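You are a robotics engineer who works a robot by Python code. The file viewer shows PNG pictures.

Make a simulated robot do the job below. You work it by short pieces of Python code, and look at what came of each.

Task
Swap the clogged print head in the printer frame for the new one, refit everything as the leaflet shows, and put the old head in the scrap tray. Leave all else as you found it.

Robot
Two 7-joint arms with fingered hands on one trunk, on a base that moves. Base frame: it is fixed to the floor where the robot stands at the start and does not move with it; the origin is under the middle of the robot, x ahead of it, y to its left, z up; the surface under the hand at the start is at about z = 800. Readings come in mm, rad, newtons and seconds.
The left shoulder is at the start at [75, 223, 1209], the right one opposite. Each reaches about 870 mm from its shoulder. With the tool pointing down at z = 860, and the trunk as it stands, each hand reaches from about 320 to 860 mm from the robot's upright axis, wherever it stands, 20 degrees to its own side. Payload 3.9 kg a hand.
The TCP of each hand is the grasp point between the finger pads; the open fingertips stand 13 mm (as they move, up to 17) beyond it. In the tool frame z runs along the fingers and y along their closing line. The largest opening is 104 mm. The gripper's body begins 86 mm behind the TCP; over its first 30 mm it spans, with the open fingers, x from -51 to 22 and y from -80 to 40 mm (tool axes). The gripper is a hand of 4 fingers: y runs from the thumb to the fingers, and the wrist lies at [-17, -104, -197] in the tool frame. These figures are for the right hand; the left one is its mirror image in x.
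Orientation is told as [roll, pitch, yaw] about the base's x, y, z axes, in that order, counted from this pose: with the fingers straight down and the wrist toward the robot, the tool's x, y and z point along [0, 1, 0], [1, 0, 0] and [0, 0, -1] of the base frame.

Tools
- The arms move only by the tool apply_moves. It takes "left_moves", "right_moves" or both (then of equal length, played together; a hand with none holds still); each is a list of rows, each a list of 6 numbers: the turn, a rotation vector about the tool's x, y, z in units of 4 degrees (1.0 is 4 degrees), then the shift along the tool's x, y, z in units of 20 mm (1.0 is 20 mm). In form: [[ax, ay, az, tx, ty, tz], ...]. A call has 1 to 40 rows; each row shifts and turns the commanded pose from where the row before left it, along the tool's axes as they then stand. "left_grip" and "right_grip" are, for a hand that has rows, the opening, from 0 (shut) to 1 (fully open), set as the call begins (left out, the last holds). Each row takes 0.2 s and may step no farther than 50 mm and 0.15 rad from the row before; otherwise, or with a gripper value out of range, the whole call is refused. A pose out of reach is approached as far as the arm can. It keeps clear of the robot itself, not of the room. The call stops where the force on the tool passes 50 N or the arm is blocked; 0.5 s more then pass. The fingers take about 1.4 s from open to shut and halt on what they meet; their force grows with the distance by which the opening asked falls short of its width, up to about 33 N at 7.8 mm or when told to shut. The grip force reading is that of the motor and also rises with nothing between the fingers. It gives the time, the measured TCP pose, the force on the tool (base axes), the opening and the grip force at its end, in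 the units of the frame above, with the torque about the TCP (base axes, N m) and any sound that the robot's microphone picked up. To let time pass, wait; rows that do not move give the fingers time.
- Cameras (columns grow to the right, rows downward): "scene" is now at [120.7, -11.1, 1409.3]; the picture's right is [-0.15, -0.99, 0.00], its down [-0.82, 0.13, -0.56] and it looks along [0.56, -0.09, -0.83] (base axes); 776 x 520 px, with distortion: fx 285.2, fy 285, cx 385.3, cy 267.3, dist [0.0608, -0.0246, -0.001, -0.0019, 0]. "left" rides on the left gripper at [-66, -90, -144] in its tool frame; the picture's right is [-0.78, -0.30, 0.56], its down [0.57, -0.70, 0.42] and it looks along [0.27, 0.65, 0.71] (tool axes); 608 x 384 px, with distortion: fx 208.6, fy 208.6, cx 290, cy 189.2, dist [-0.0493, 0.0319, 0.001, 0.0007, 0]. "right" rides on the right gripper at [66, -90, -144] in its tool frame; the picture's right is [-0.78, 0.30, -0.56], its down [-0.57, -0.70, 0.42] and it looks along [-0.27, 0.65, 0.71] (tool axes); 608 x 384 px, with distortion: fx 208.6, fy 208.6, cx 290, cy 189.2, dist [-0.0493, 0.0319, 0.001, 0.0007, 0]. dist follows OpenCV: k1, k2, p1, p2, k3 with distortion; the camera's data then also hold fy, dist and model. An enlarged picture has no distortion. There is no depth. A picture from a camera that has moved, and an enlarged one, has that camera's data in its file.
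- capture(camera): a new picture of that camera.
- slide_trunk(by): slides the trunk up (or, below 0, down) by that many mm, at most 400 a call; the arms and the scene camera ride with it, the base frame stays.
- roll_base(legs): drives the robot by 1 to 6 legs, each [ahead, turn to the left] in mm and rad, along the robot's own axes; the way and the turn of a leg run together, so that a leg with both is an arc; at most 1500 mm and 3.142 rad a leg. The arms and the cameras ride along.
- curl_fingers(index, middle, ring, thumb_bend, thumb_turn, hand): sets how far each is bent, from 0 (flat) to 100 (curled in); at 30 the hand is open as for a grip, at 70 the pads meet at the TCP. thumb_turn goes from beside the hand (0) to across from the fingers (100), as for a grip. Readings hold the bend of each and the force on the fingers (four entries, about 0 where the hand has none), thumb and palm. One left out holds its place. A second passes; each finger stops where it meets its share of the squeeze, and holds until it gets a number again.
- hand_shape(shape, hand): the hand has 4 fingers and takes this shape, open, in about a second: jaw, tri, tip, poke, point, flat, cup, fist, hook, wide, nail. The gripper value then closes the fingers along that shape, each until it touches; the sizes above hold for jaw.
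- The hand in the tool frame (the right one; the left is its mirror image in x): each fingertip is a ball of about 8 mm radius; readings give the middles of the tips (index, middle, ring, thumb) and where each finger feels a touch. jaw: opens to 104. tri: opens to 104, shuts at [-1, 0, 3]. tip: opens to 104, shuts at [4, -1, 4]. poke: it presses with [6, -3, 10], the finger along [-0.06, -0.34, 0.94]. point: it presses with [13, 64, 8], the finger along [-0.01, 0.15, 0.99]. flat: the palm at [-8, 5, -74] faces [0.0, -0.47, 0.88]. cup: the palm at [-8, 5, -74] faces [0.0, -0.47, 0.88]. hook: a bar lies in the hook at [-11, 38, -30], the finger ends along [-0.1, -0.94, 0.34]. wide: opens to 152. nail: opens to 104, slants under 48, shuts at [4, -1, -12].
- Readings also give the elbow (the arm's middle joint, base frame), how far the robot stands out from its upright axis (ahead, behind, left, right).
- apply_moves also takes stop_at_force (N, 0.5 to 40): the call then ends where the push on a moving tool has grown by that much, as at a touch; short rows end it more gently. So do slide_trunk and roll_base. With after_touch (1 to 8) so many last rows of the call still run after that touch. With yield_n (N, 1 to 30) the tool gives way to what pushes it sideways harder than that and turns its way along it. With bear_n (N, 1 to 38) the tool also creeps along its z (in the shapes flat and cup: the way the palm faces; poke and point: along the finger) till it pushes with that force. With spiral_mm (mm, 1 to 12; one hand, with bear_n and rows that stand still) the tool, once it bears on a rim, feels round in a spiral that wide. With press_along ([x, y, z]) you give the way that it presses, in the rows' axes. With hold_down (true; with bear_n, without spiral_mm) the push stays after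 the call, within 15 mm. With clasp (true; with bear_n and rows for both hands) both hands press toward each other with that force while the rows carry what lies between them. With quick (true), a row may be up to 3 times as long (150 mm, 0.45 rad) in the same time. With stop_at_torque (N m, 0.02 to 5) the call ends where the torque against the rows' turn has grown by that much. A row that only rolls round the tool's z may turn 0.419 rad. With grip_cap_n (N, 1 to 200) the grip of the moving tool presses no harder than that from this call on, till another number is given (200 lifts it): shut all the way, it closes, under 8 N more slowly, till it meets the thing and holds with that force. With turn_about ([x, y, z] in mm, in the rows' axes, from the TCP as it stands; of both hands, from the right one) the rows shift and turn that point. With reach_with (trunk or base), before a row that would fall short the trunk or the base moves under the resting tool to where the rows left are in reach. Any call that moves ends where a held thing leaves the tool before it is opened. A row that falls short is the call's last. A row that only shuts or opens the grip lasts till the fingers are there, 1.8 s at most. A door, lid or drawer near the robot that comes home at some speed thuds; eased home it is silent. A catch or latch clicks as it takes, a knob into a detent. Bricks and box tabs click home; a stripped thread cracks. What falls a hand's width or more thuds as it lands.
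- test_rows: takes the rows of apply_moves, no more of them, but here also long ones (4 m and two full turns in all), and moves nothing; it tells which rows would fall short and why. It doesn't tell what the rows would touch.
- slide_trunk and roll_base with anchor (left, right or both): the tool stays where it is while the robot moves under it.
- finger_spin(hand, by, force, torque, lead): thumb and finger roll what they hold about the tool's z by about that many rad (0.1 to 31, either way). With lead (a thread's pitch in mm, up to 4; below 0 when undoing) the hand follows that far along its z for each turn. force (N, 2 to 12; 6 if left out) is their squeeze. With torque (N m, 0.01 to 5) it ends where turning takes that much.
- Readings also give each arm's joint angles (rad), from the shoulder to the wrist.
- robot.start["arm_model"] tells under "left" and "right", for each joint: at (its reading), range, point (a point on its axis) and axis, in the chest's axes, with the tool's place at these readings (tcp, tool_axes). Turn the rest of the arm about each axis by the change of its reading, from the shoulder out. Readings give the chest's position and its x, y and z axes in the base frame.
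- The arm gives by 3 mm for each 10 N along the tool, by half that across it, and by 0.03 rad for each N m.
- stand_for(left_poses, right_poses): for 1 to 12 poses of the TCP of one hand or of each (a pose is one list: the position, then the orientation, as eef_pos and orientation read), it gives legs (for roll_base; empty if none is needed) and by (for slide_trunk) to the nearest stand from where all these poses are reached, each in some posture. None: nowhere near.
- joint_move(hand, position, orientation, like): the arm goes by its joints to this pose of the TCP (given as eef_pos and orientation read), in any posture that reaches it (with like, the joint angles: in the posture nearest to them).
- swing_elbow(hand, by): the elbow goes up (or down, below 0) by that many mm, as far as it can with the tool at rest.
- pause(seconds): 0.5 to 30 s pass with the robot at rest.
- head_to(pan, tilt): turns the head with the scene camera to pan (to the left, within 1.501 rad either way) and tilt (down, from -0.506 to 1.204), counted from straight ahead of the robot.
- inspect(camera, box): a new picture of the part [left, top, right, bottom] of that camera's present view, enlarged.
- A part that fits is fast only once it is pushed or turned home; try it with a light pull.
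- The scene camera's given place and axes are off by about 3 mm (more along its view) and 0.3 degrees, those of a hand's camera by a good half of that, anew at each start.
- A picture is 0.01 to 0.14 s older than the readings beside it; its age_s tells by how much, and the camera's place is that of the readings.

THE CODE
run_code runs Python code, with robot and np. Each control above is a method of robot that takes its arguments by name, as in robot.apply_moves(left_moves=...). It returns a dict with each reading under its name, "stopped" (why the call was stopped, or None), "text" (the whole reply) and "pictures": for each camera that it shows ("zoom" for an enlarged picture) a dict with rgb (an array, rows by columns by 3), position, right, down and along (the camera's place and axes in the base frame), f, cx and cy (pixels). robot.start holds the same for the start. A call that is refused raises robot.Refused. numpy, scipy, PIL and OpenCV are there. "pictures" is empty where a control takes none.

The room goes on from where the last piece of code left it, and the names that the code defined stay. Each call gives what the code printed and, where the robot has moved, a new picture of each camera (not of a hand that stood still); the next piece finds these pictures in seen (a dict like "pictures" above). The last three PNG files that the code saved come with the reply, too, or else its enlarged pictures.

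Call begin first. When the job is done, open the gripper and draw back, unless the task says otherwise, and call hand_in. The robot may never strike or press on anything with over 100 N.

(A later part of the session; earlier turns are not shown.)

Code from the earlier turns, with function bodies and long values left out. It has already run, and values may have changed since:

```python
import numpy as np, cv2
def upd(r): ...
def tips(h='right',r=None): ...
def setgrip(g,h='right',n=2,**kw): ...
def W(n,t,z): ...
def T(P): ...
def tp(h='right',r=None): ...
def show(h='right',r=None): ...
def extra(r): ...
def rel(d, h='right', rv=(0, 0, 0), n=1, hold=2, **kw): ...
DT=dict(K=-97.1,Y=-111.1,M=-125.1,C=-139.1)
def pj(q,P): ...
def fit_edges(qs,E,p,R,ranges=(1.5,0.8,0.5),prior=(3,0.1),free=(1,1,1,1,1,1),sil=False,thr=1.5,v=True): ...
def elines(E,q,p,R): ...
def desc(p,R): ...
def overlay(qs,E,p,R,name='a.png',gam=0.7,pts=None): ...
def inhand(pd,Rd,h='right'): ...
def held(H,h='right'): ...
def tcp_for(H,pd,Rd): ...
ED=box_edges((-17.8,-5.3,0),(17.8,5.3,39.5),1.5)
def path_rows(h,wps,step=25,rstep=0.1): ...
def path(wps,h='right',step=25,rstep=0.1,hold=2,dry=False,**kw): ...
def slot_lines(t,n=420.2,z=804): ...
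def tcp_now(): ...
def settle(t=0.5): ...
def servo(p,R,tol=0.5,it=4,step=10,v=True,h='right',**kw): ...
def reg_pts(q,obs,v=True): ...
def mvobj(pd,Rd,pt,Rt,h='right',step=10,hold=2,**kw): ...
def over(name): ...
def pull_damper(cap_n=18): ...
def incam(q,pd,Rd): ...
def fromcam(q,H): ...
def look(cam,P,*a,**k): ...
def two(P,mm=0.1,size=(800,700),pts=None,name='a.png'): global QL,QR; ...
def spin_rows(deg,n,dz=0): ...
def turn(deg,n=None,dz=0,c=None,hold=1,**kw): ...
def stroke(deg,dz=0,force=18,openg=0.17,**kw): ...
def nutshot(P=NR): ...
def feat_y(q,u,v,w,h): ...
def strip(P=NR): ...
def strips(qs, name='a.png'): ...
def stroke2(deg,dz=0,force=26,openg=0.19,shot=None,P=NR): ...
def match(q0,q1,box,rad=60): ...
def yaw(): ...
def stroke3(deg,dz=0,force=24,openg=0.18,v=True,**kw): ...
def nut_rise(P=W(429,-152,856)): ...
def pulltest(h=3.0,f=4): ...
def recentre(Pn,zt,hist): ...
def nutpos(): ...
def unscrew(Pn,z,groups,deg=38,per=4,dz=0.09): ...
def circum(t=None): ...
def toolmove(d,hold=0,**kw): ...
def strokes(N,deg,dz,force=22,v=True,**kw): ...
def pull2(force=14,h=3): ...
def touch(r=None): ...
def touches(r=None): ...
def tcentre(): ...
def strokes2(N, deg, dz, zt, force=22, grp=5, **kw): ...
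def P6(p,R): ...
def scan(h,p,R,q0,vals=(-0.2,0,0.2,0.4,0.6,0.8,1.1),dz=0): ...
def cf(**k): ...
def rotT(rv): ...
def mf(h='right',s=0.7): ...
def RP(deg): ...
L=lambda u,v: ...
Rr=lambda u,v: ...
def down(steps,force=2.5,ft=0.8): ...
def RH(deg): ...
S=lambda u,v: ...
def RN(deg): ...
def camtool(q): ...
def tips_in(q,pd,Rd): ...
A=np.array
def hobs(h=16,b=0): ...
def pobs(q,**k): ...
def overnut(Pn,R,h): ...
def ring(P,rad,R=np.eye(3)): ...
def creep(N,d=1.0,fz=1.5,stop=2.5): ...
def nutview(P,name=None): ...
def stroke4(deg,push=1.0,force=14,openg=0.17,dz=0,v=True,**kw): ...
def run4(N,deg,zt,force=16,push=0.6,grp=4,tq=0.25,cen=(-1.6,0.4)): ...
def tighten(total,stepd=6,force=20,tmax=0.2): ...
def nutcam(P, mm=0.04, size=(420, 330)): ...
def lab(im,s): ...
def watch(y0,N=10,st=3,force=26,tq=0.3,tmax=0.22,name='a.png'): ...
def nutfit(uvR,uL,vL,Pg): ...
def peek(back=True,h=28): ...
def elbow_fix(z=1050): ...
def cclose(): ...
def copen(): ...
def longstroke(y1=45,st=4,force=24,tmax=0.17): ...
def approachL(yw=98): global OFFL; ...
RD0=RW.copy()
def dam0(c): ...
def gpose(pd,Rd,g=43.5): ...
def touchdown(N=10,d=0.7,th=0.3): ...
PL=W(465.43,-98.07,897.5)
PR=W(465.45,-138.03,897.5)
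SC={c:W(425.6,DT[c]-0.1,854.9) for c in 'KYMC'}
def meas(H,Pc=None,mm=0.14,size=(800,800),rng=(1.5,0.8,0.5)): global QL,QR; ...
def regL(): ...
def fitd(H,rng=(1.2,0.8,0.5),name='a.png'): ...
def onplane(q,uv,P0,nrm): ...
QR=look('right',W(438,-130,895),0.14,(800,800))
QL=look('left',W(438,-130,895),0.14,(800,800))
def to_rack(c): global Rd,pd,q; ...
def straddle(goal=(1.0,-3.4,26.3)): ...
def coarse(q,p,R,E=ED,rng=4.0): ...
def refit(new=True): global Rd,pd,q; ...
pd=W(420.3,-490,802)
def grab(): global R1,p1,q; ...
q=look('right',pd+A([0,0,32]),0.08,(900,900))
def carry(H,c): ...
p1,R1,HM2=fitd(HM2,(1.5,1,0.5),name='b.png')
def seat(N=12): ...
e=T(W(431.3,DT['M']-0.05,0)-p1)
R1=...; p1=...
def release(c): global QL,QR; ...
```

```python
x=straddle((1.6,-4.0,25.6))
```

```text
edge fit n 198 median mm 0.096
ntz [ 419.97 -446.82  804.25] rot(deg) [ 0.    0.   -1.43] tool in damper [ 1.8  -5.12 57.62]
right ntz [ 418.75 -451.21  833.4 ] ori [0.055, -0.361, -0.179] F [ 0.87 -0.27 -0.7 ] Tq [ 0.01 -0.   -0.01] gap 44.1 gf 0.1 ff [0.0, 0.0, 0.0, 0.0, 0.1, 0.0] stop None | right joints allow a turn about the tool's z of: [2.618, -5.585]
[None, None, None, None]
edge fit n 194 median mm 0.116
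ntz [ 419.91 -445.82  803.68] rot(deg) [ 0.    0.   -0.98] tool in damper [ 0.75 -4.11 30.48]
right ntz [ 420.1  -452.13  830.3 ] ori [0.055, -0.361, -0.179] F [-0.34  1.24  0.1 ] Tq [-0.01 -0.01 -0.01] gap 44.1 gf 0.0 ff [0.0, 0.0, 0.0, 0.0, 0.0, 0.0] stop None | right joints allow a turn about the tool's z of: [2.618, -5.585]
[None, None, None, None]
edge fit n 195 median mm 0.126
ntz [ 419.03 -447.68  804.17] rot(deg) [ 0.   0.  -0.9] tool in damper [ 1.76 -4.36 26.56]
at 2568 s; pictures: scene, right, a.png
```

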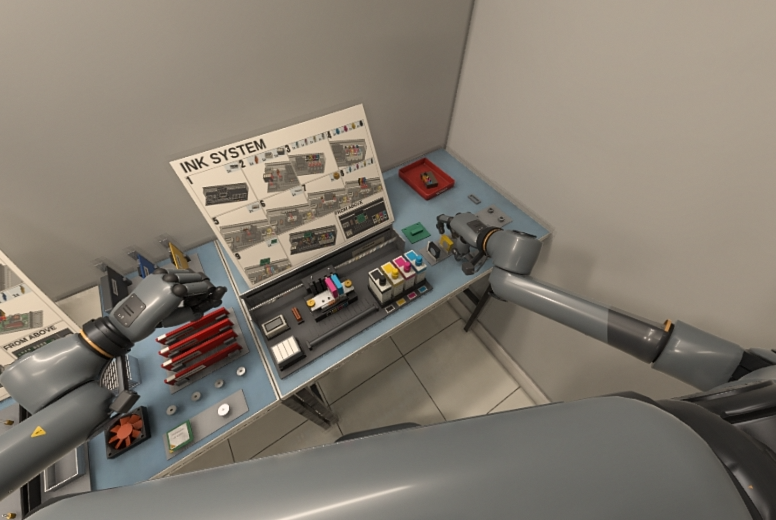

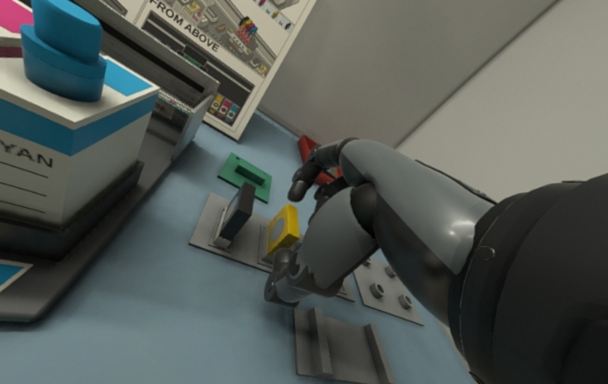

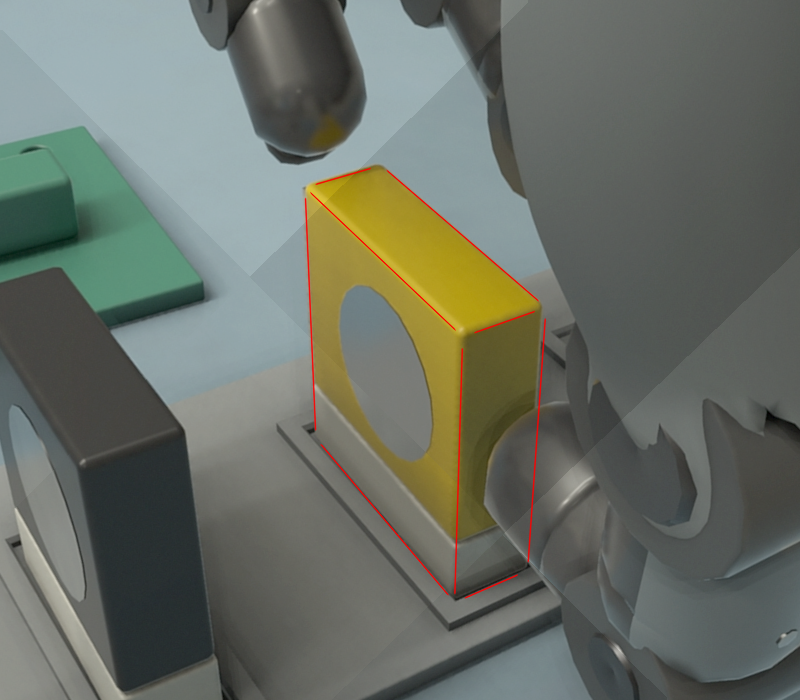

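```python
r=rel((0,0.2,-0.7),hold=2);show()
HY2=grab()
def steady(H,s=5):
    global q,p1,R1
    r=upd(robot.pause(seconds=s));show();print(touches(),tips()[[0,3]])
    q=look('right',pd+A([0,0,32]),0.1,(900,800))
    pt_,Rt_=camtool(q);p_,R_=pt_+Rt_@H[0],Rt_@H[1]
    p1,R1=fit_edges([q],ED,p_,R_,ranges=(1.5,0.8,0.5),prior=(1.5,0.08))
    print(desc(p1,R1),'tool in damper',R1.T@(pt_-p1));overlay([q],ED,p1,R1)
    print('balls',(R1.T@((pt_+tips()@Rt_.T)-p1).T).T[[0,3]])
    return (Rt_.T@(p1-pt_),Rt_.T@R1)
HY2=steady(HY2)
```

```text
right ntz [ 420.74 -452.4   828.6 ] ori [0.055, -0.361, -0.179] F [-0.18  0.08 -0.3 ] Tq [0.   0.   0.01] gap 44.1 gf 0.0 ff [0.1, 0.0, 0.0, 0.0, 0.0, 0.0] stop None | right joints allow a turn about the tool's z of: [2.618, -5.585]
right ntz [ 420.29 -450.68  829.2 ] ori [0.055, -0.361, -0.179] F [ 1.11 -0.7   2.4 ] Tq [ 0.02  0.   -0.02] gap 33.2 gf 5.2 ff [5.7, 0.0, 0.1, 0.1, 4.0, 0.0] stop None | right joints allow a turn about the tool's z of: [2.618, -5.585]
[[9.4, 19.5, -8.1], None, None, [5.9, -20.6, -4.8]]
right ntz [ 420.29 -450.68  829.1 ] ori [0.055, -0.361, -0.179] F [ 1.56 -0.68  2.6 ] Tq [ 0.02  0.01 -0.01] gap 33.2 gf 5.2 ff [6.0, 0.0, 0.1, 0.1, 4.0, 0.0] stop None | right joints allow a turn about the tool's z of: [2.618, -5.585]
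[[8.7, 18.3, -8.1], None, None, [5.8, -20.9, -5.9]]
right ntz [ 420.05 -450.47  830.7 ] ori [0.055, -0.36, -0.179] F [ 0.3  -0.57  0.5 ] Tq [-0.    0.02  0.  ] gap 33.1 gf 4.8 ff [4.4, 0.1, 0.0, 0.0, 4.7, 0.0] stop None | right joints allow a turn about the tool's z of: [2.618, -5.585]
[[9.6, 18.0, -8.4], None, None, [5.4, -21.1, -5.1]]
right ntz [ 419.76 -451.65  831.5 ] ori [0.055, -0.361, -0.179] F [0.71 0.13 0.6 ] Tq [0.   0.03 0.03] gap 31.8 gf 5.7 ff [5.1, 0.0, 0.0, 0.1, 4.3, 0.1] stop None | right joints allow a turn about the tool's z of: [2.618, -5.585]
[[6.0, 17.8, -6.2], None, None, [1.1, -20.2, -4.5]]
right ntz [ 420.26 -450.24  834.6 ] ori [0.055, -0.361, -0.179] F [0.42 0.47 0.5 ] Tq [0.02 0.01 0.01] gap 31.8 gf 5.3 ff [5.0, 0.0, 0.0, 0.1, 4.4, 0.1] stop None | right joints allow a turn about the tool's z of: [2.618, -5.585]
[[6.0, 17.0, -4.5], None, None, [0.4, -18.5, -4.7]]
right ntz [ 419.46 -451.09  836.  ] ori [0.055, -0.361, -0.179] F [-0.49 -0.88  0.1 ] Tq [ 0.01 -0.01  0.  ] gap 31.8 gf 5.6 ff [5.0, 0.0, 0.0, 0.0, 4.4, 0.0] stop None | right joints allow a turn about the tool's z of: [2.618, -5.585]
[[5.8, 18.2, -4.6], None, None, [-0.2, -19.2, -5.0]]
right ntz [ 420.06 -451.46  837.2 ] ori [0.055, -0.361, -0.179] F [ 1.18 -0.29  0.2 ] Tq [ 0.01 -0.   -0.02] gap 31.8 gf 5.1 ff [5.0, 0.1, 0.1, 0.1, 4.4, 0.0] stop None | right joints allow a turn about the tool's z of: [2.618, -5.585]
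[[6.4, 18.4, -5.5], None, None, [0.4, -18.5, -5.0]]
edge fit n 181 median mm 0.069
ntz [ 418.67 -447.89  811.39] rot(deg) [-3.17 -1.85 -2.72] tool in damper [ 4.   -4.79 26.33]
right ntz [ 420.06 -451.46  837.1 ] ori [0.055, -0.361, -0.179] F [0.84 0.18 0.  ] Tq [-0.02 -0.01 -0.03] gap 31.4 gf 5.7 ff [4.6, 0.1, 0.1, 0.1, 4.2, 0.0] stop None | 
[[4.9, 18.1, -5.0], None, None, [3.5, -20.5, -5.0]] [[  9.1  22.1 -11.9]
 [  0.4 -25.  -13.3]]
edge fit n 192 median mm 0.108
ntz [ 420.25 -449.6   810.4 ] rot(deg) [-4.13 -2.53 -1.56] tool in damper [ 2.66 -3.67 27.28]
balls [[ 20.92   0.84  46.23]
 [-24.95  -0.02  32.39]]
at 2579 s; pictures: scene, right, a.png
```

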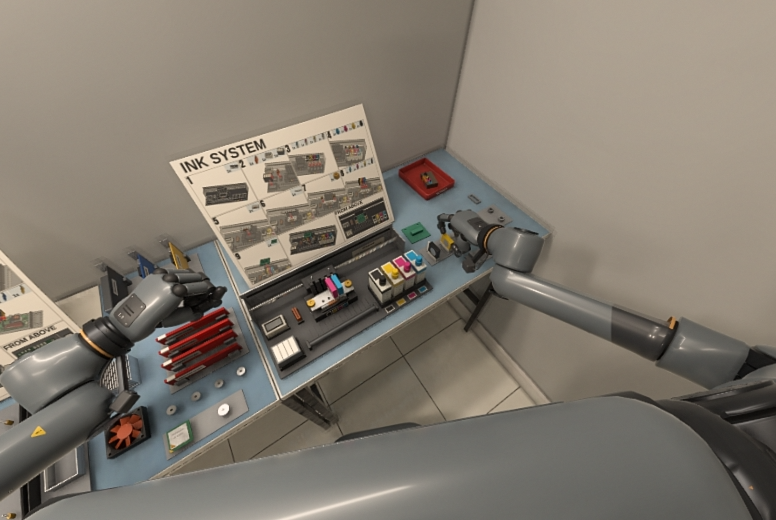

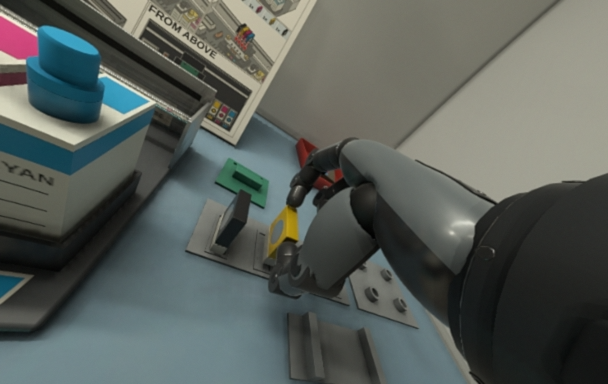

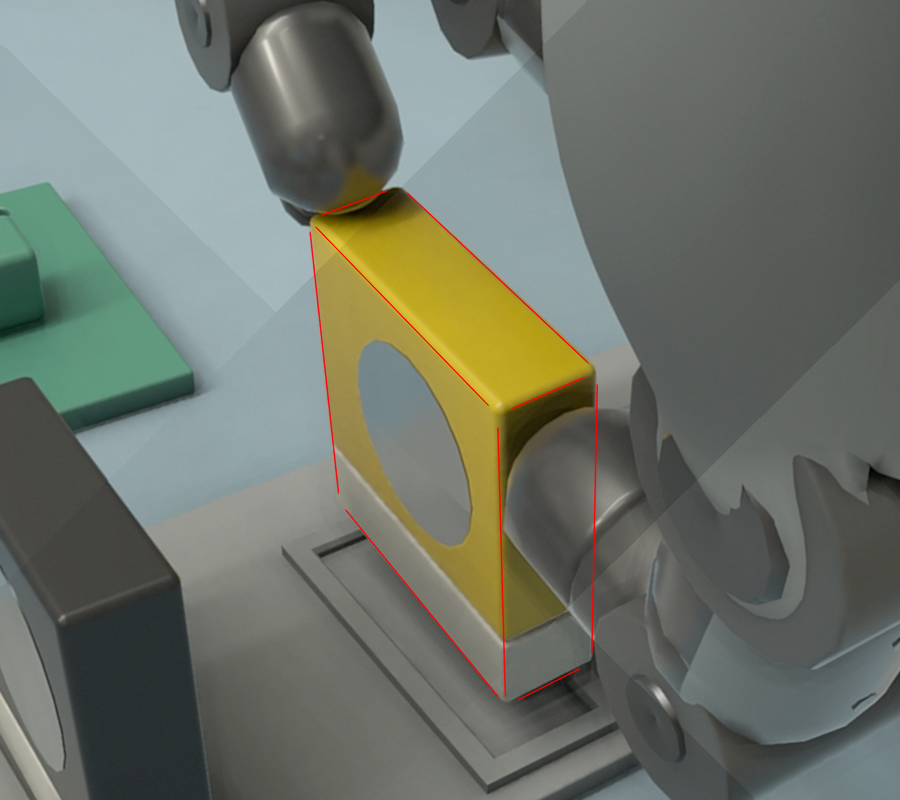

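```python
r=setgrip(0.0,n=6,grip_cap_n=13);show();print(touches())
HY2=steady(HY2,4)
```

```text
right ntz [ 420.06 -451.46  837.1 ] ori [0.055, -0.361, -0.179] F [-0.17 -0.14 -0.3 ] Tq [ 0.01 -0.04  0.02] gap 30.5 gf 5.9 ff [6.2, 0.0, 0.0, 0.0, 5.4, 0.0] stop None | right joints allow a turn about the tool's z of: [2.618, -5.585]
[[5.3, 16.6, -4.8], None, None, [1.0, -19.8, -5.1]]
right ntz [ 420.06 -451.46  837.1 ] ori [0.055, -0.361, -0.179] F [-0.08 -0.18 -0.1 ] Tq [-0.02  0.04  0.01] gap 30.5 gf 5.5 ff [6.2, 0.0, 0.0, 0.1, 5.4, 0.0] stop None | 
[[4.5, 17.1, -4.3], None, None, [1.2, -19.5, -5.0]] [[  9.1  22.1 -11.9]
 [ -0.2 -26.6 -11.2]]
edge fit n 182 median mm 0.048
ntz [ 421.42 -449.26  809.02] rot(deg) [-3.09 -4.41 -1.94] tool in damper [ 2.51 -3.6  28.58]
balls [[ 21.33   1.4   46.85]
 [-25.95  -0.32  32.02]]
at 2585 s; pictures: scene, a.png
```

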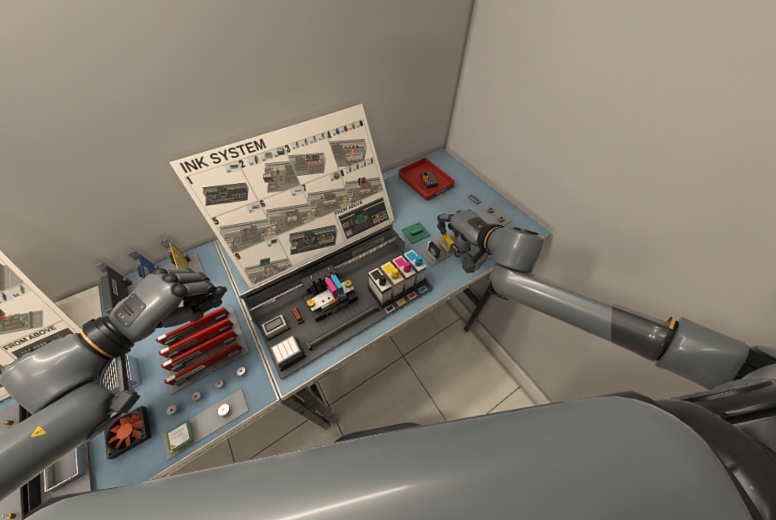

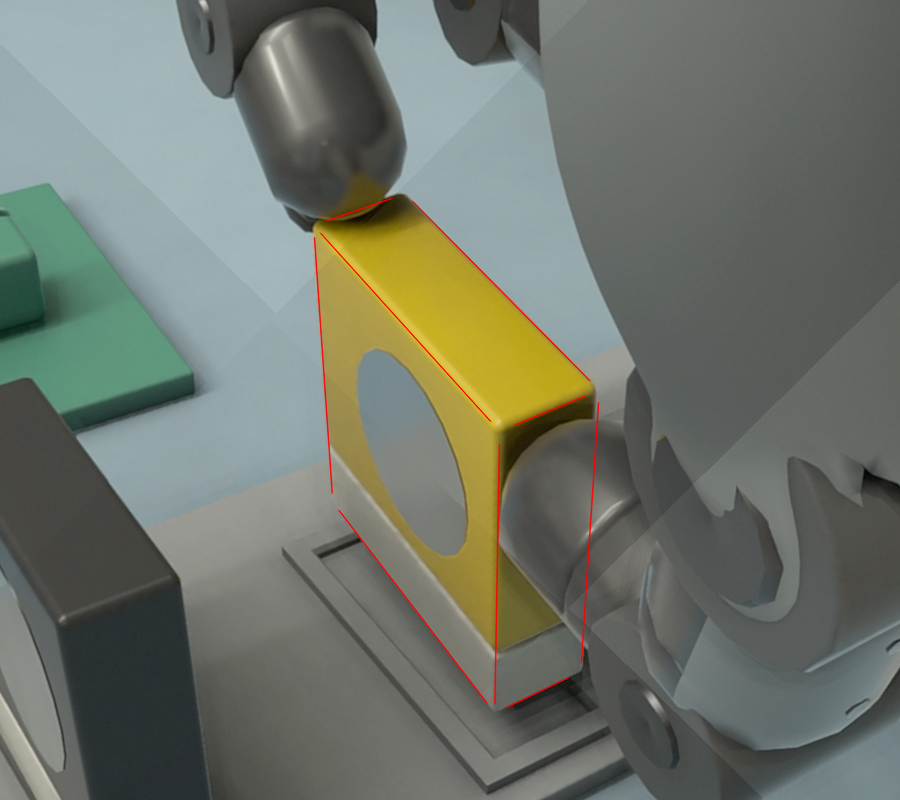

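```python
p1,R1=carry(HY2,'Y');regL();print(desc(p1,R1))
```

```text
right ntz [ 419.23 -449.35  960.  ] ori [0.054, -0.362, -0.18] F [-0.26  1.42 -0.1 ] Tq [ 0.01 -0.01  0.02] gap 29.7 gf 5.7 ff [5.7, 0.2, 0.1, 0.0, 5.0, 0.0] stop None | right joints allow a turn about the tool's z of: [1.571, -0.524]
[[5.0, 17.7, -3.6], None, None, [0.1, -19.0, -4.4]]
right ntz [ 432.01 -116.89  959.3 ] ori [0.089, -0.273, -0.156] F [-0.22  0.75  0.1 ] Tq [ 0.01 -0.   -0.01] gap 30.5 gf 5.3 ff [7.3, 0.0, 0.0, 0.0, 6.4, 0.0] stop None | right joints allow a turn about the tool's z of: [0.873, -4.887]
[[4.9, 17.9, -4.0], None, None, [-0.6, -19.0, -4.6]]
right ntz [ 431.56 -113.42  927.2 ] ori [0.098, -0.278, -0.158] F [-0.81  0.14 -0.2 ] Tq [-0.02 -0.02 -0.01] gap 30.5 gf 5.8 ff [7.4, 0.1, 0.0, 0.0, 6.3, 0.0] stop None | right joints allow a turn about the tool's z of: [1.047, -1.571]
reg left [-1.04 -0.32  0.91] res [-0.19  0.11 -0.23  0.21  0.07 -0.19  0.12 -0.09  0.09  0.02  0.17 -0.07]
ntz [ 430.53 -109.98  898.98] rot(deg) [ 0.01 -0.11 -0.  ]
at 2595 s; pictures: scene, right, a.png
```

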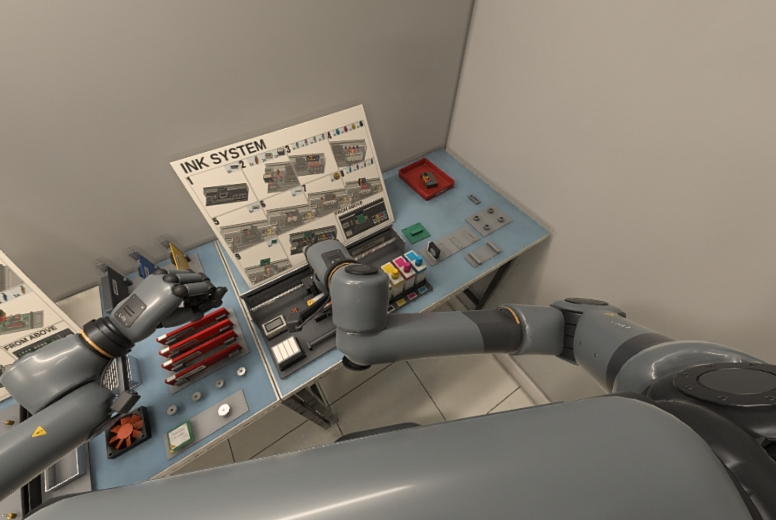

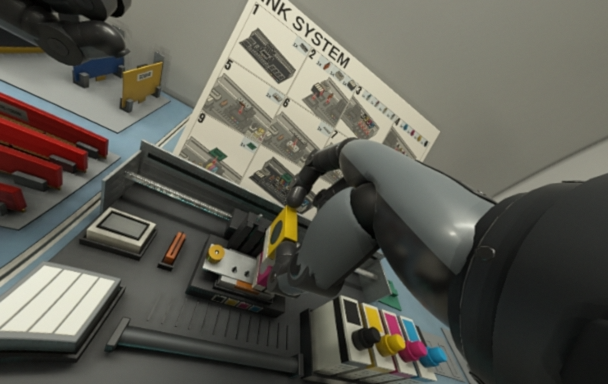

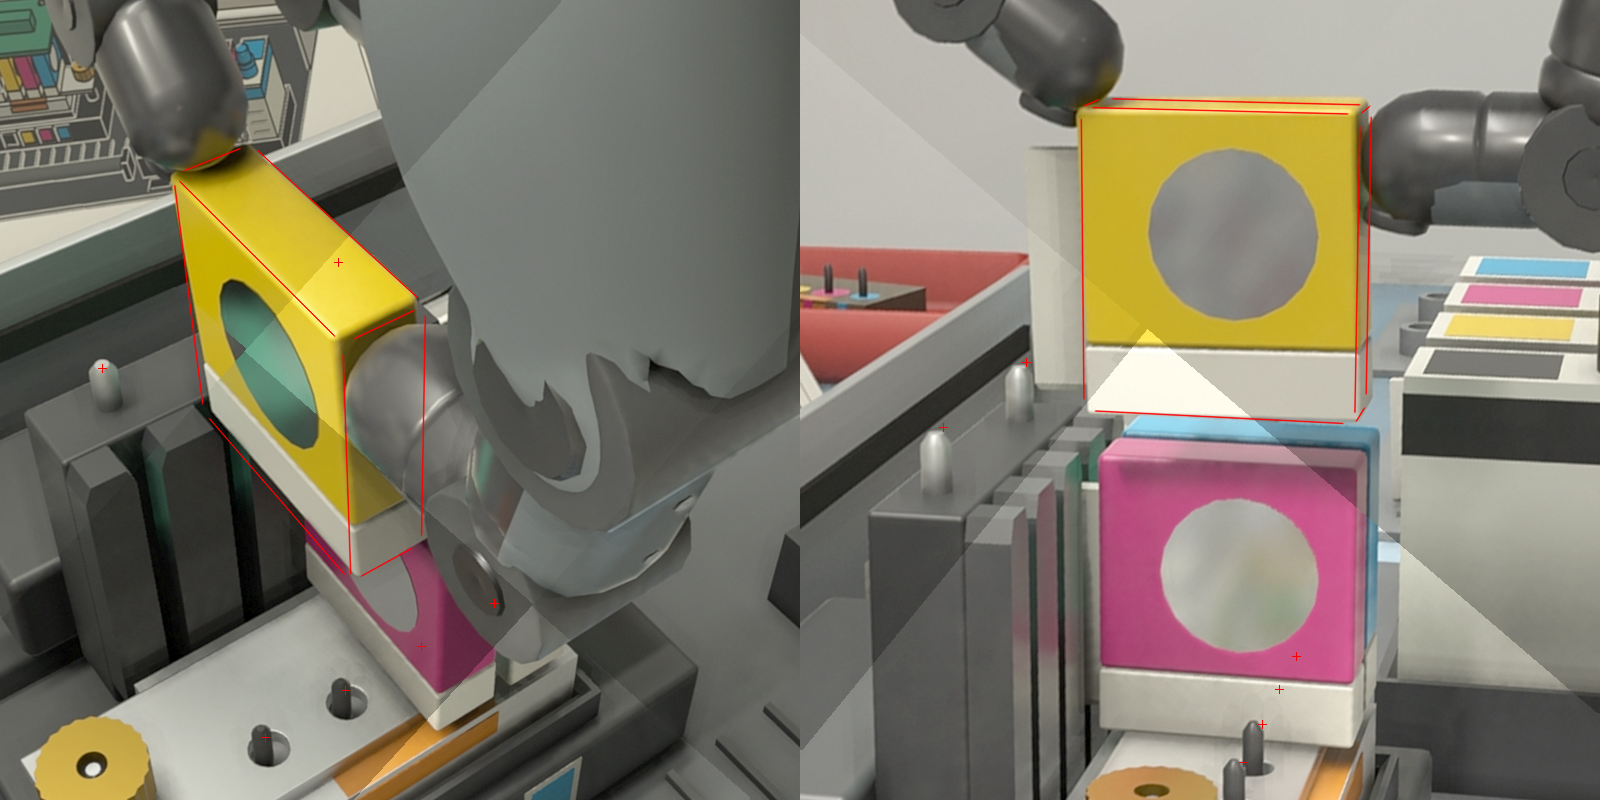

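```python
reg_pts(QR,[(PL,(102,364)),(SC['K'],(261,733)),(SC['Y'],(341,687))])
p1,R1,HY2=fitd(HY2,(2,1,0.5),name='b.png')
r=mvobj(p1,R1,W(430.9,DT['Y'],892),RD0,step=3,hold=3,stop_at_force=2.5);show()
p1,R1=meas(HY2,W(438,-130,895));regL();print(desc(p1,R1))
```

```text
reg right [-1.06  0.15  0.32] res [-0.32  0.11  0.17 -0.    0.16 -0.1 ]
pred ntz [ 429.47 -109.83  899.29] rot(deg) [ 0.01 -0.11 -0.  ]
edge fit n 364 median mm 0.099
fit  ntz [ 428.84 -110.74  899.88] rot(deg) [-2.22  1.07 -0.5 ]
right ntz [ 434.73 -114.15  920.6 ] ori [0.144, -0.287, -0.164] F [ 0.47 -1.18  0.  ] Tq [-0.02 -0.01 -0.03] gap 30.5 gf 5.4 ff [7.3, 0.0, 0.0, 0.1, 6.2, 0.0] stop None | right joints allow a turn about the tool's z of: [1.047, -1.571]
reg left [-1.04 -0.33  0.91] res [-0.19  0.11 -0.24  0.21  0.07 -0.2   0.12 -0.09  0.09  0.02  0.17 -0.06]
ntz [ 432.07 -111.26  893.51] rot(deg) [ 0.34  0.16 -0.09]
at 2596 s; pictures: scene, right, b.png, a.png
```

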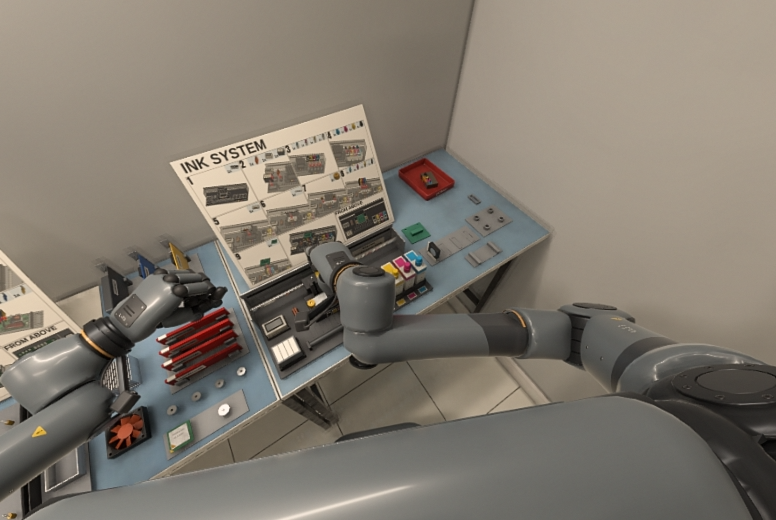

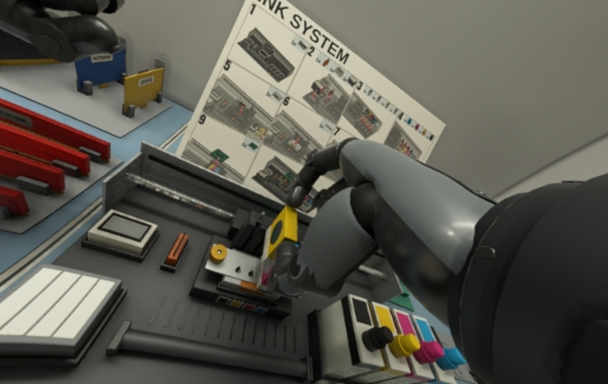

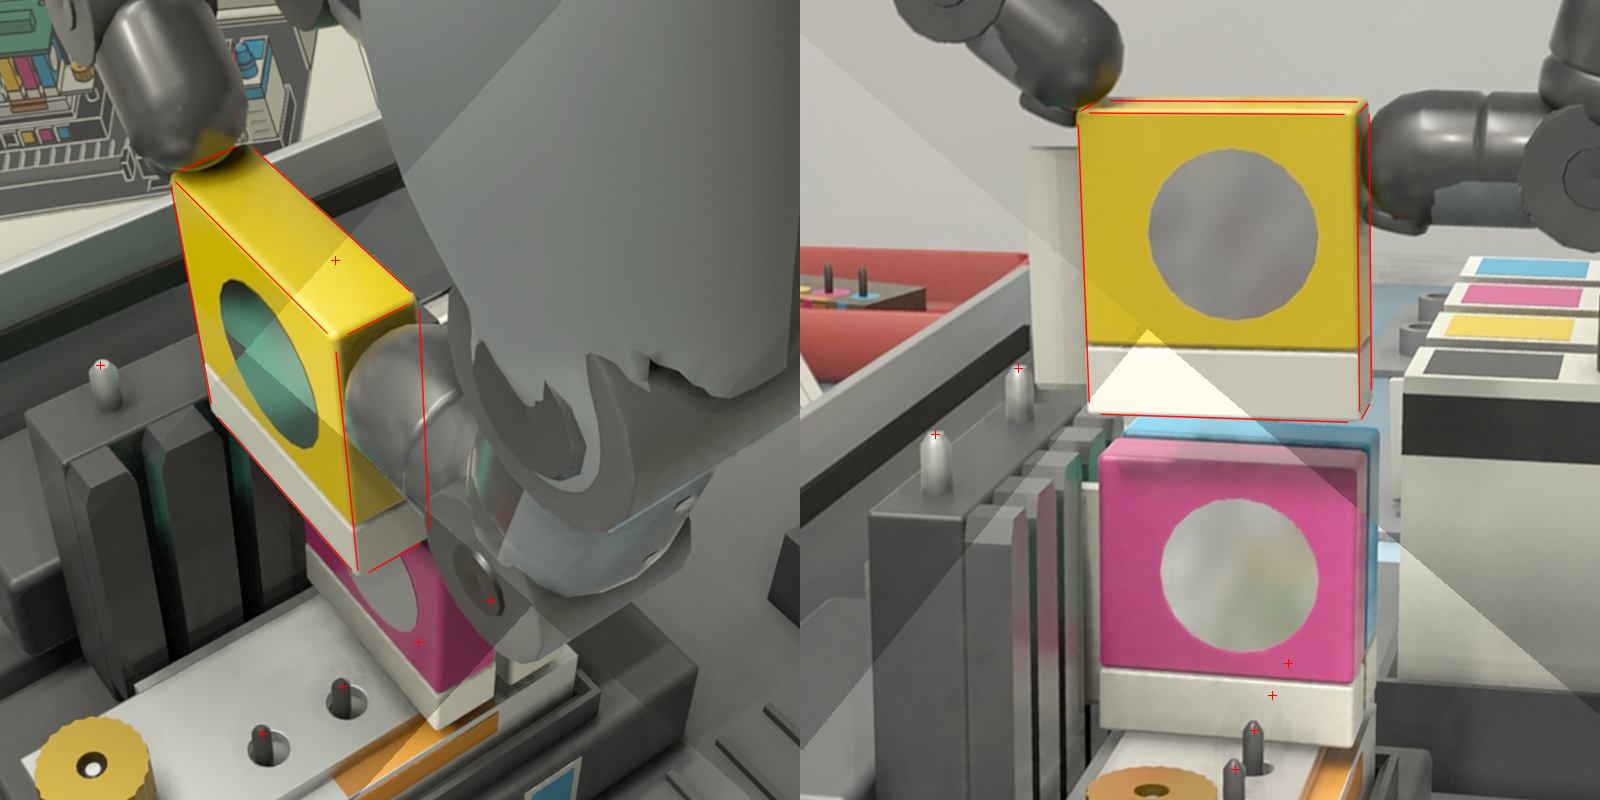

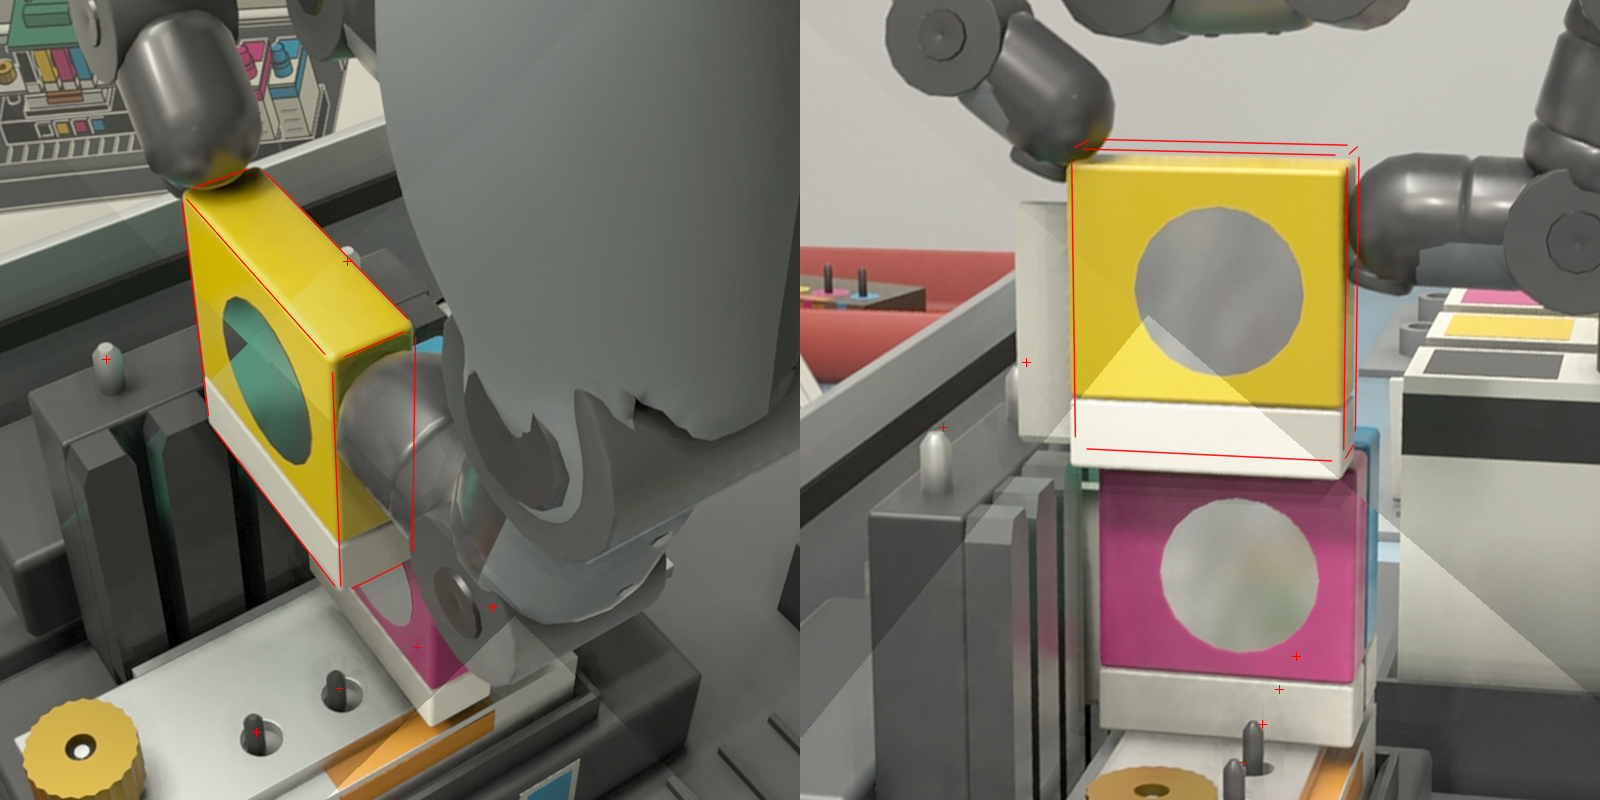

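```python
reg_pts(QR,[(PL,(106,347)),(PR,(347,250)),(SC['K'],(253,722)),(SC['Y'],(336,679))])
p1,R1,HY2=fitd(HY2,(2,1,0.5),name='b.png')
e=T(W(431.0,DT['Y'],0)-p1);print(e)
if abs(e[0])<1.5 and abs(e[1])<1.5:
    r=rel((e[0],e[1],-1),hold=2,stop_at_force=2.5);show()
    r=creep(10,3.0,1.2,2.0)
    p1,R1=meas(HY2,W(438,-130,895));regL();print(desc(p1,R1))
```

```text
reg right [-0.81  0.31 -1.37] res [-0.32  0.06 -0.23  0.12  0.3  -0.02  0.25 -0.11]
pred ntz [ 431.26 -110.95  892.14] rot(deg) [ 0.34  0.16 -0.09]
edge fit n 364 median mm 0.093
fit  ntz [ 431.28 -111.08  892.04] rot(deg) [ 0.09  0.26 -0.21]
[  -0.28   -0.02 -892.04]
right ntz [ 434.49 -113.94  918.1 ] ori [0.144, -0.287, -0.164] F [-0.42 -0.47 -0.4 ] Tq [-0.02 -0.    0.  ] gap 30.5 gf 5.6 ff [7.3, 0.0, 0.0, 0.0, 6.4, 0.0] stop None | right joints allow a turn about the tool's z of: [1.047, -1.571]
[ 433.85 -113.66  916.5 ] [-0.07  0.09 -0.24] [7.3, 0.1, 0.1, 0.0, 6.3, 0.0] False False [[4.8, 18.5, -4.3], None, None, [-2.3, -18.9, -4.1]]
[ 435.17 -114.89  912.9 ] [-0.24  0.13 -0.19] [7.3, 0.0, 0.0, 0.0, 6.3, 0.1] False False [[5.4, 18.4, -3.3], None, None, [-2.6, -18.6, -5.6]]
[ 434.81 -115.71  909.6 ] [ 0.02 -0.08 -0.26] [7.3, 0.1, 0.0, 0.0, 6.3, 0.0] False False [[5.4, 18.1, -3.7], None, None, [-1.7, -18.8, -4.1]]
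[ 433.08 -115.18  906.4 ] [-0.19 -0.4  -0.07] [7.4, 0.1, 0.0, 0.0, 6.3, 0.0] False False [[4.6, 17.9, -4.2], None, None, [-1.6, -19.5, -4.7]]
[ 433.88 -115.09  904.  ] [ 0.12 -0.02  0.07] [7.3, 0.1, 0.1, 0.1, 6.3, 0.0] False False [[5.0, 18.0, -3.4], None, None, [-2.2, -19.2, -4.5]]
[ 433.85 -113.66  901.1 ] [ 0.28  0.13 -0.33] [7.4, 0.0, 0.1, 0.0, 6.3, 0.0] False False [[5.4, 17.6, -4.1], None, None, [-1.4, -19.6, -4.7]]
[ 433.6  -114.75  897.7 ] [-0.18  0.21 -0.15] [7.4, 0.1, 0.0, 0.0, 6.3, 0.0] False False [[4.9, 18.1, -4.2], None, None, [-1.9, -18.6, -5.2]]
[ 433.66 -115.1   894.9 ] [ 0.23 -0.11 -0.22] [7.3, 0.0, 0.0, 0.0, 6.2, 0.1] False False [[5.4, 17.9, -3.6], None, None, [-2.5, -19.4, -5.2]]
[ 433.06 -115.49  892.4 ] [ 0.11 -0.1  -0.07] [7.3, 0.0, 0.0, 0.0, 6.3, 0.1] False False [[4.9, 17.9, -3.7], None, None, [-2.2, -18.9, -5.0]]
[ 433.78 -114.83  888.1 ] [-0.15 -0.07 -0.1 ] [7.0, 0.0, 0.1, 0.1, 6.0, 0.0] False False [[5.4, 18.3, -5.2], None, None, [-0.2, -19.8, -4.7]]
reg left [-1.04 -0.33  0.91] res [-0.19  0.11 -0.24  0.21  0.07 -0.2   0.12 -0.09  0.09  0.02  0.17 -0.06]
ntz [ 431.99 -111.87  862.39] rot(deg) [ 0.09  0.26 -0.12]
at 2607 s; pictures: scene, right, b.png, a.png
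```

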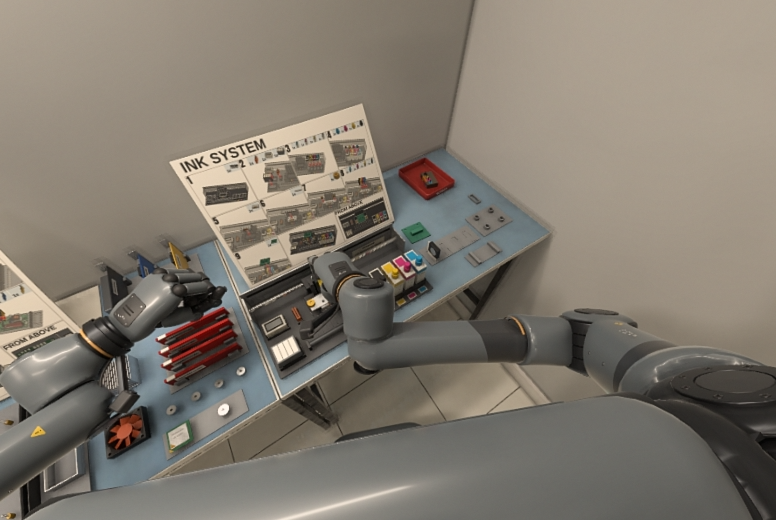

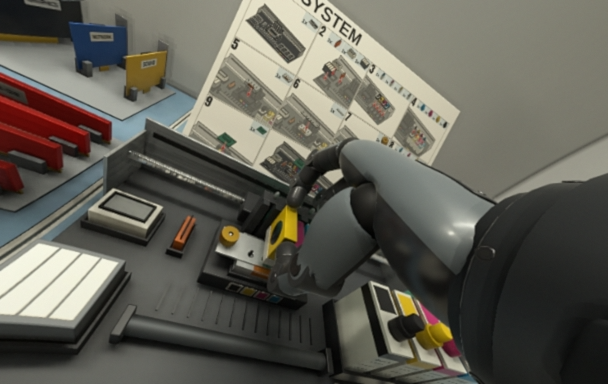

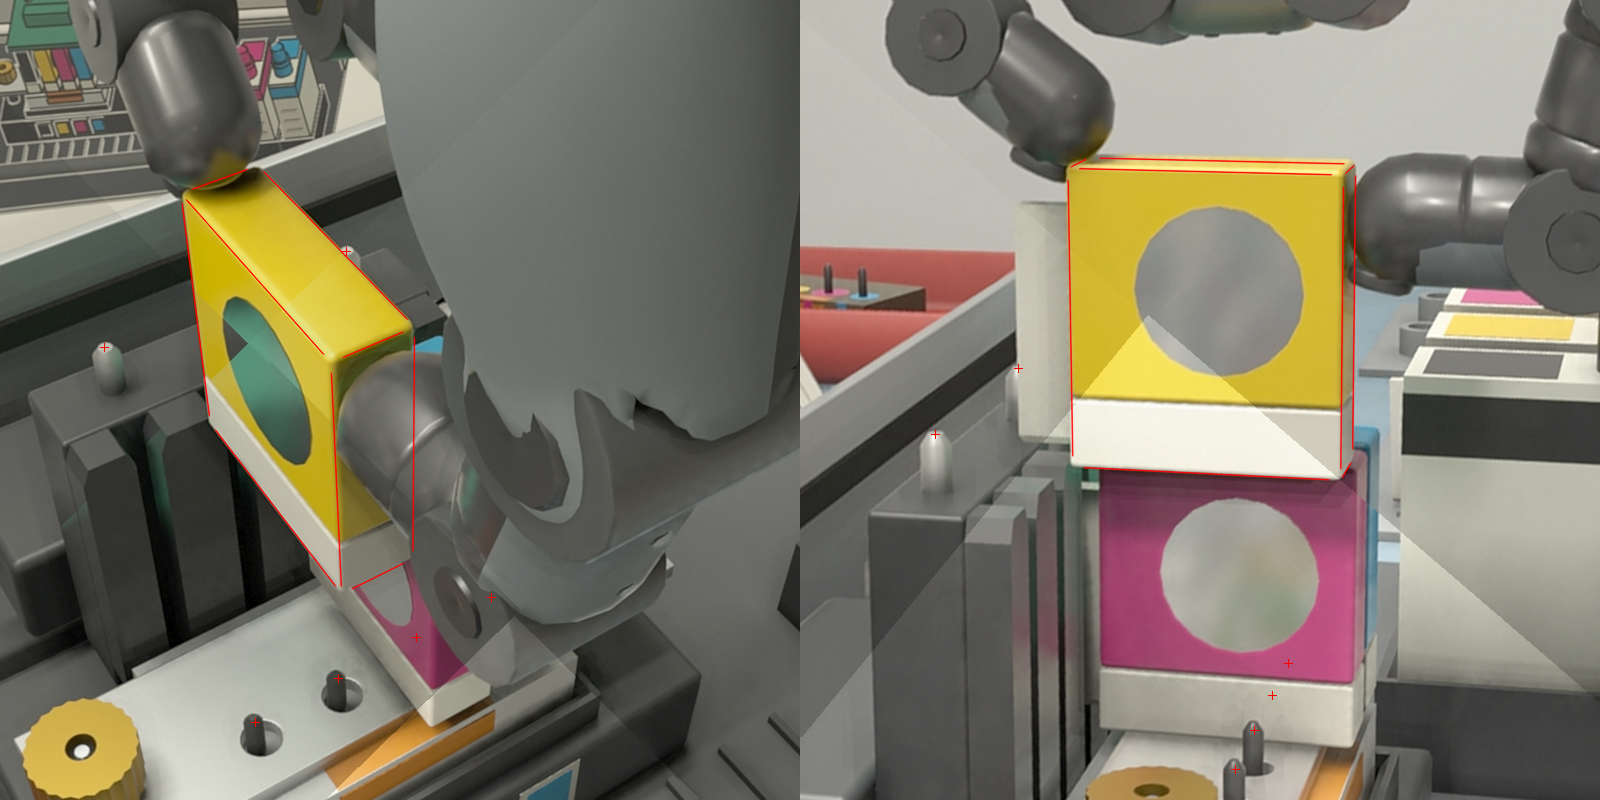

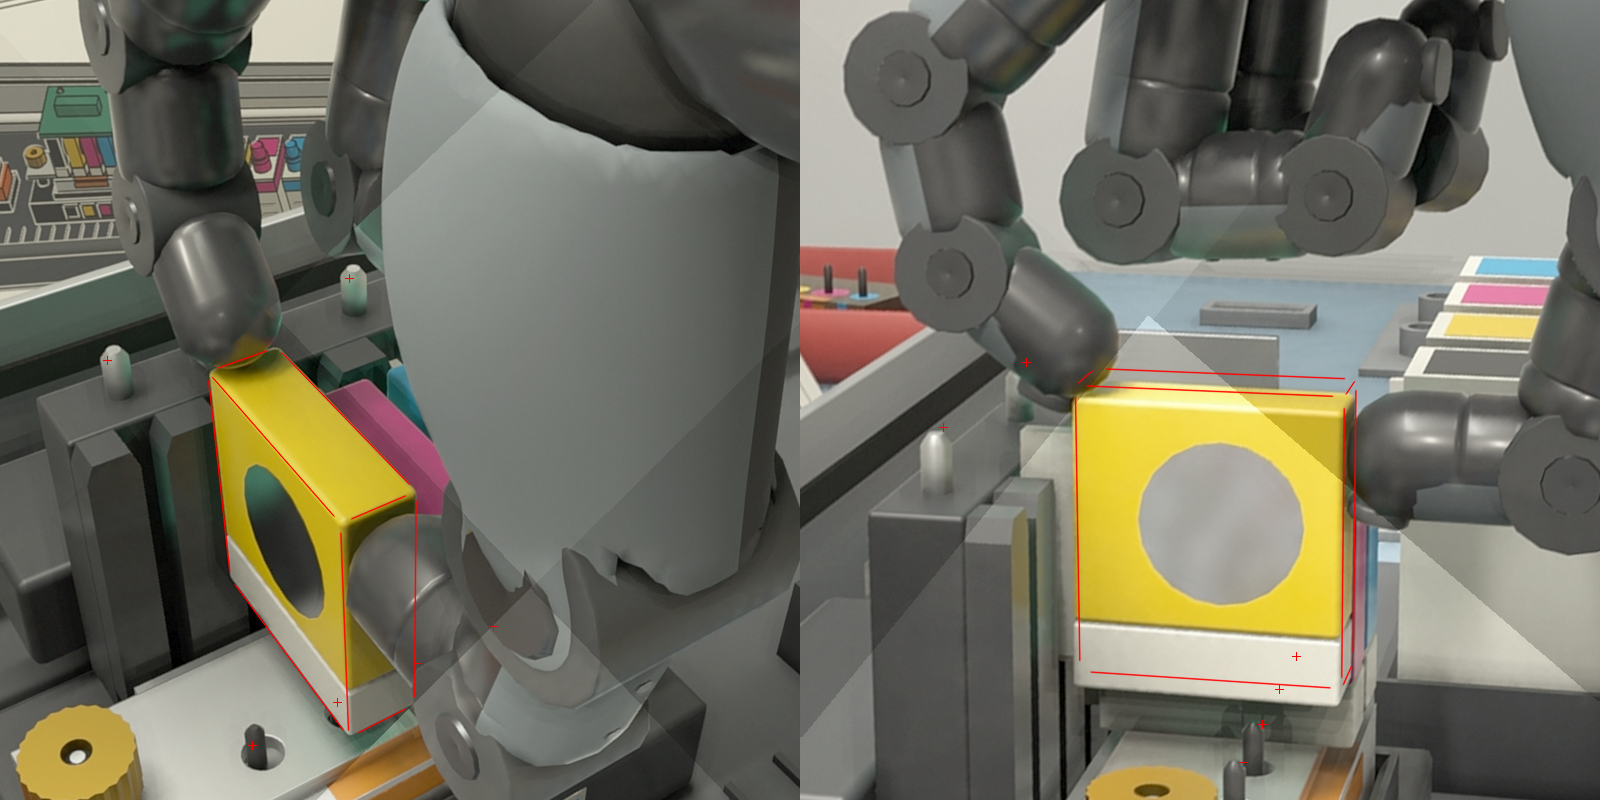

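```python
reg_pts(QR,[(PL,(114,349)),(PR,(353,269)),(SC['K'],(255,734))])
p1,R1,HY2=fitd(HY2,(1.5,1,0.5),name='b.png')
print('socket',T(p1+R1@A([-5.7,0,0])))
e=T(W(431.3,DT['Y']-0.05,0)-p1);print(e)
if abs(e[0])<1.5 and abs(e[1])<1.5:
    r=rel((e[0],e[1],-1.5),hold=2,stop_at_force=2.5);show()
    r=seat()
    p1,R1=meas(HY2,W(438,-130,895));regL();print(desc(p1,R1))
```

```text
reg right [-0.61  1.16 -1.  ] res [-0.24  0.13 -0.02 -0.02  0.25 -0.07]
pred ntz [ 431.37 -110.71  861.39] rot(deg) [ 0.09  0.26 -0.12]
edge fit n 376 median mm 0.094
fit  ntz [ 431.19 -110.93  861.38] rot(deg) [-0.29 -0.28  0.12]
socket [ 425.49 -110.94  861.36]
[   0.11   -0.22 -861.38]
right ntz [ 433.61 -114.97  887.8 ] ori [0.144, -0.287, -0.164] F [0.57 0.3  0.8 ] Tq [ 0.03  0.04 -0.02] gap 29.9 gf 6.2 ff [7.1, 0.0, 0.1, 0.1, 6.0, 0.1] stop None | right joints allow a turn about the tool's z of: [1.222, -3.142]
[ 433.79 -115.81  887.1 ] [0.02 0.21 0.2 ] [7.1, 0.0, 0.0, 0.1, 6.0, 0.0] False False
[ 434.24 -114.26  885.  ] [-0.07 -0.02  0.1 ] [6.9, 0.1, 0.0, 0.0, 6.0, 0.1] False False
[ 433.02 -114.82  884.3 ] [ 0.27 -0.13  0.11] [7.0, 0.0, 0.0, 0.1, 6.1, 0.0] False False
[ 433.15 -114.77  884.  ] [-0.14 -0.05  0.07] [7.1, 0.1, 0.0, 0.1, 6.1, 0.0] False False
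[ 433.25 -115.79  884.  ] [ 0.03 -0.03  0.09] [7.0, 0.1, 0.1, 0.0, 6.2, 0.0] False False
[ 432.7  -115.56  881.1 ] [-0.17 -0.31  0.25] [7.0, 0.1, 0.1, 0.0, 6.2, 0.0] False False
[ 432.7  -115.56  881.2 ] [-0.03 -0.02 -0.31] [7.1, 0.0, 0.1, 0.1, 6.2, 0.0] False False
[ 433.35 -115.07  879.9 ] [ 0.15 -0.43 -0.11] [7.0, 0.1, 0.1, 0.1, 6.2, 0.0] False False
[ 433.49 -115.24  879.3 ] [ 0.   -0.42 -0.37] [7.1, 0.0, 0.0, 0.0, 6.2, 0.0] False False
[ 433.88 -113.34  878.2 ] [-0.11  0.05  0.62] [8.0, 0.0, 0.0, 0.0, 6.3, 0.0] False False
[ 433.47 -113.27  877.7 ] [-0.35 -0.13  2.06] [17.7, 0.0, 0.1, 0.0, 12.1, 0.1] False right joints allow a turn about the tool's z of: [1.222, -3.142] / heard: snap
reg left [-1.03 -0.31  0.92] res [-0.2   0.11 -0.21  0.21  0.05 -0.19  0.11 -0.09  0.1   0.02  0.18 -0.06]
ntz [ 431.42 -110.78  850.85] rot(deg) [-0.24 -0.19  0.04]
at 2619 s; pictures: scene, right, b.png, a.png
```

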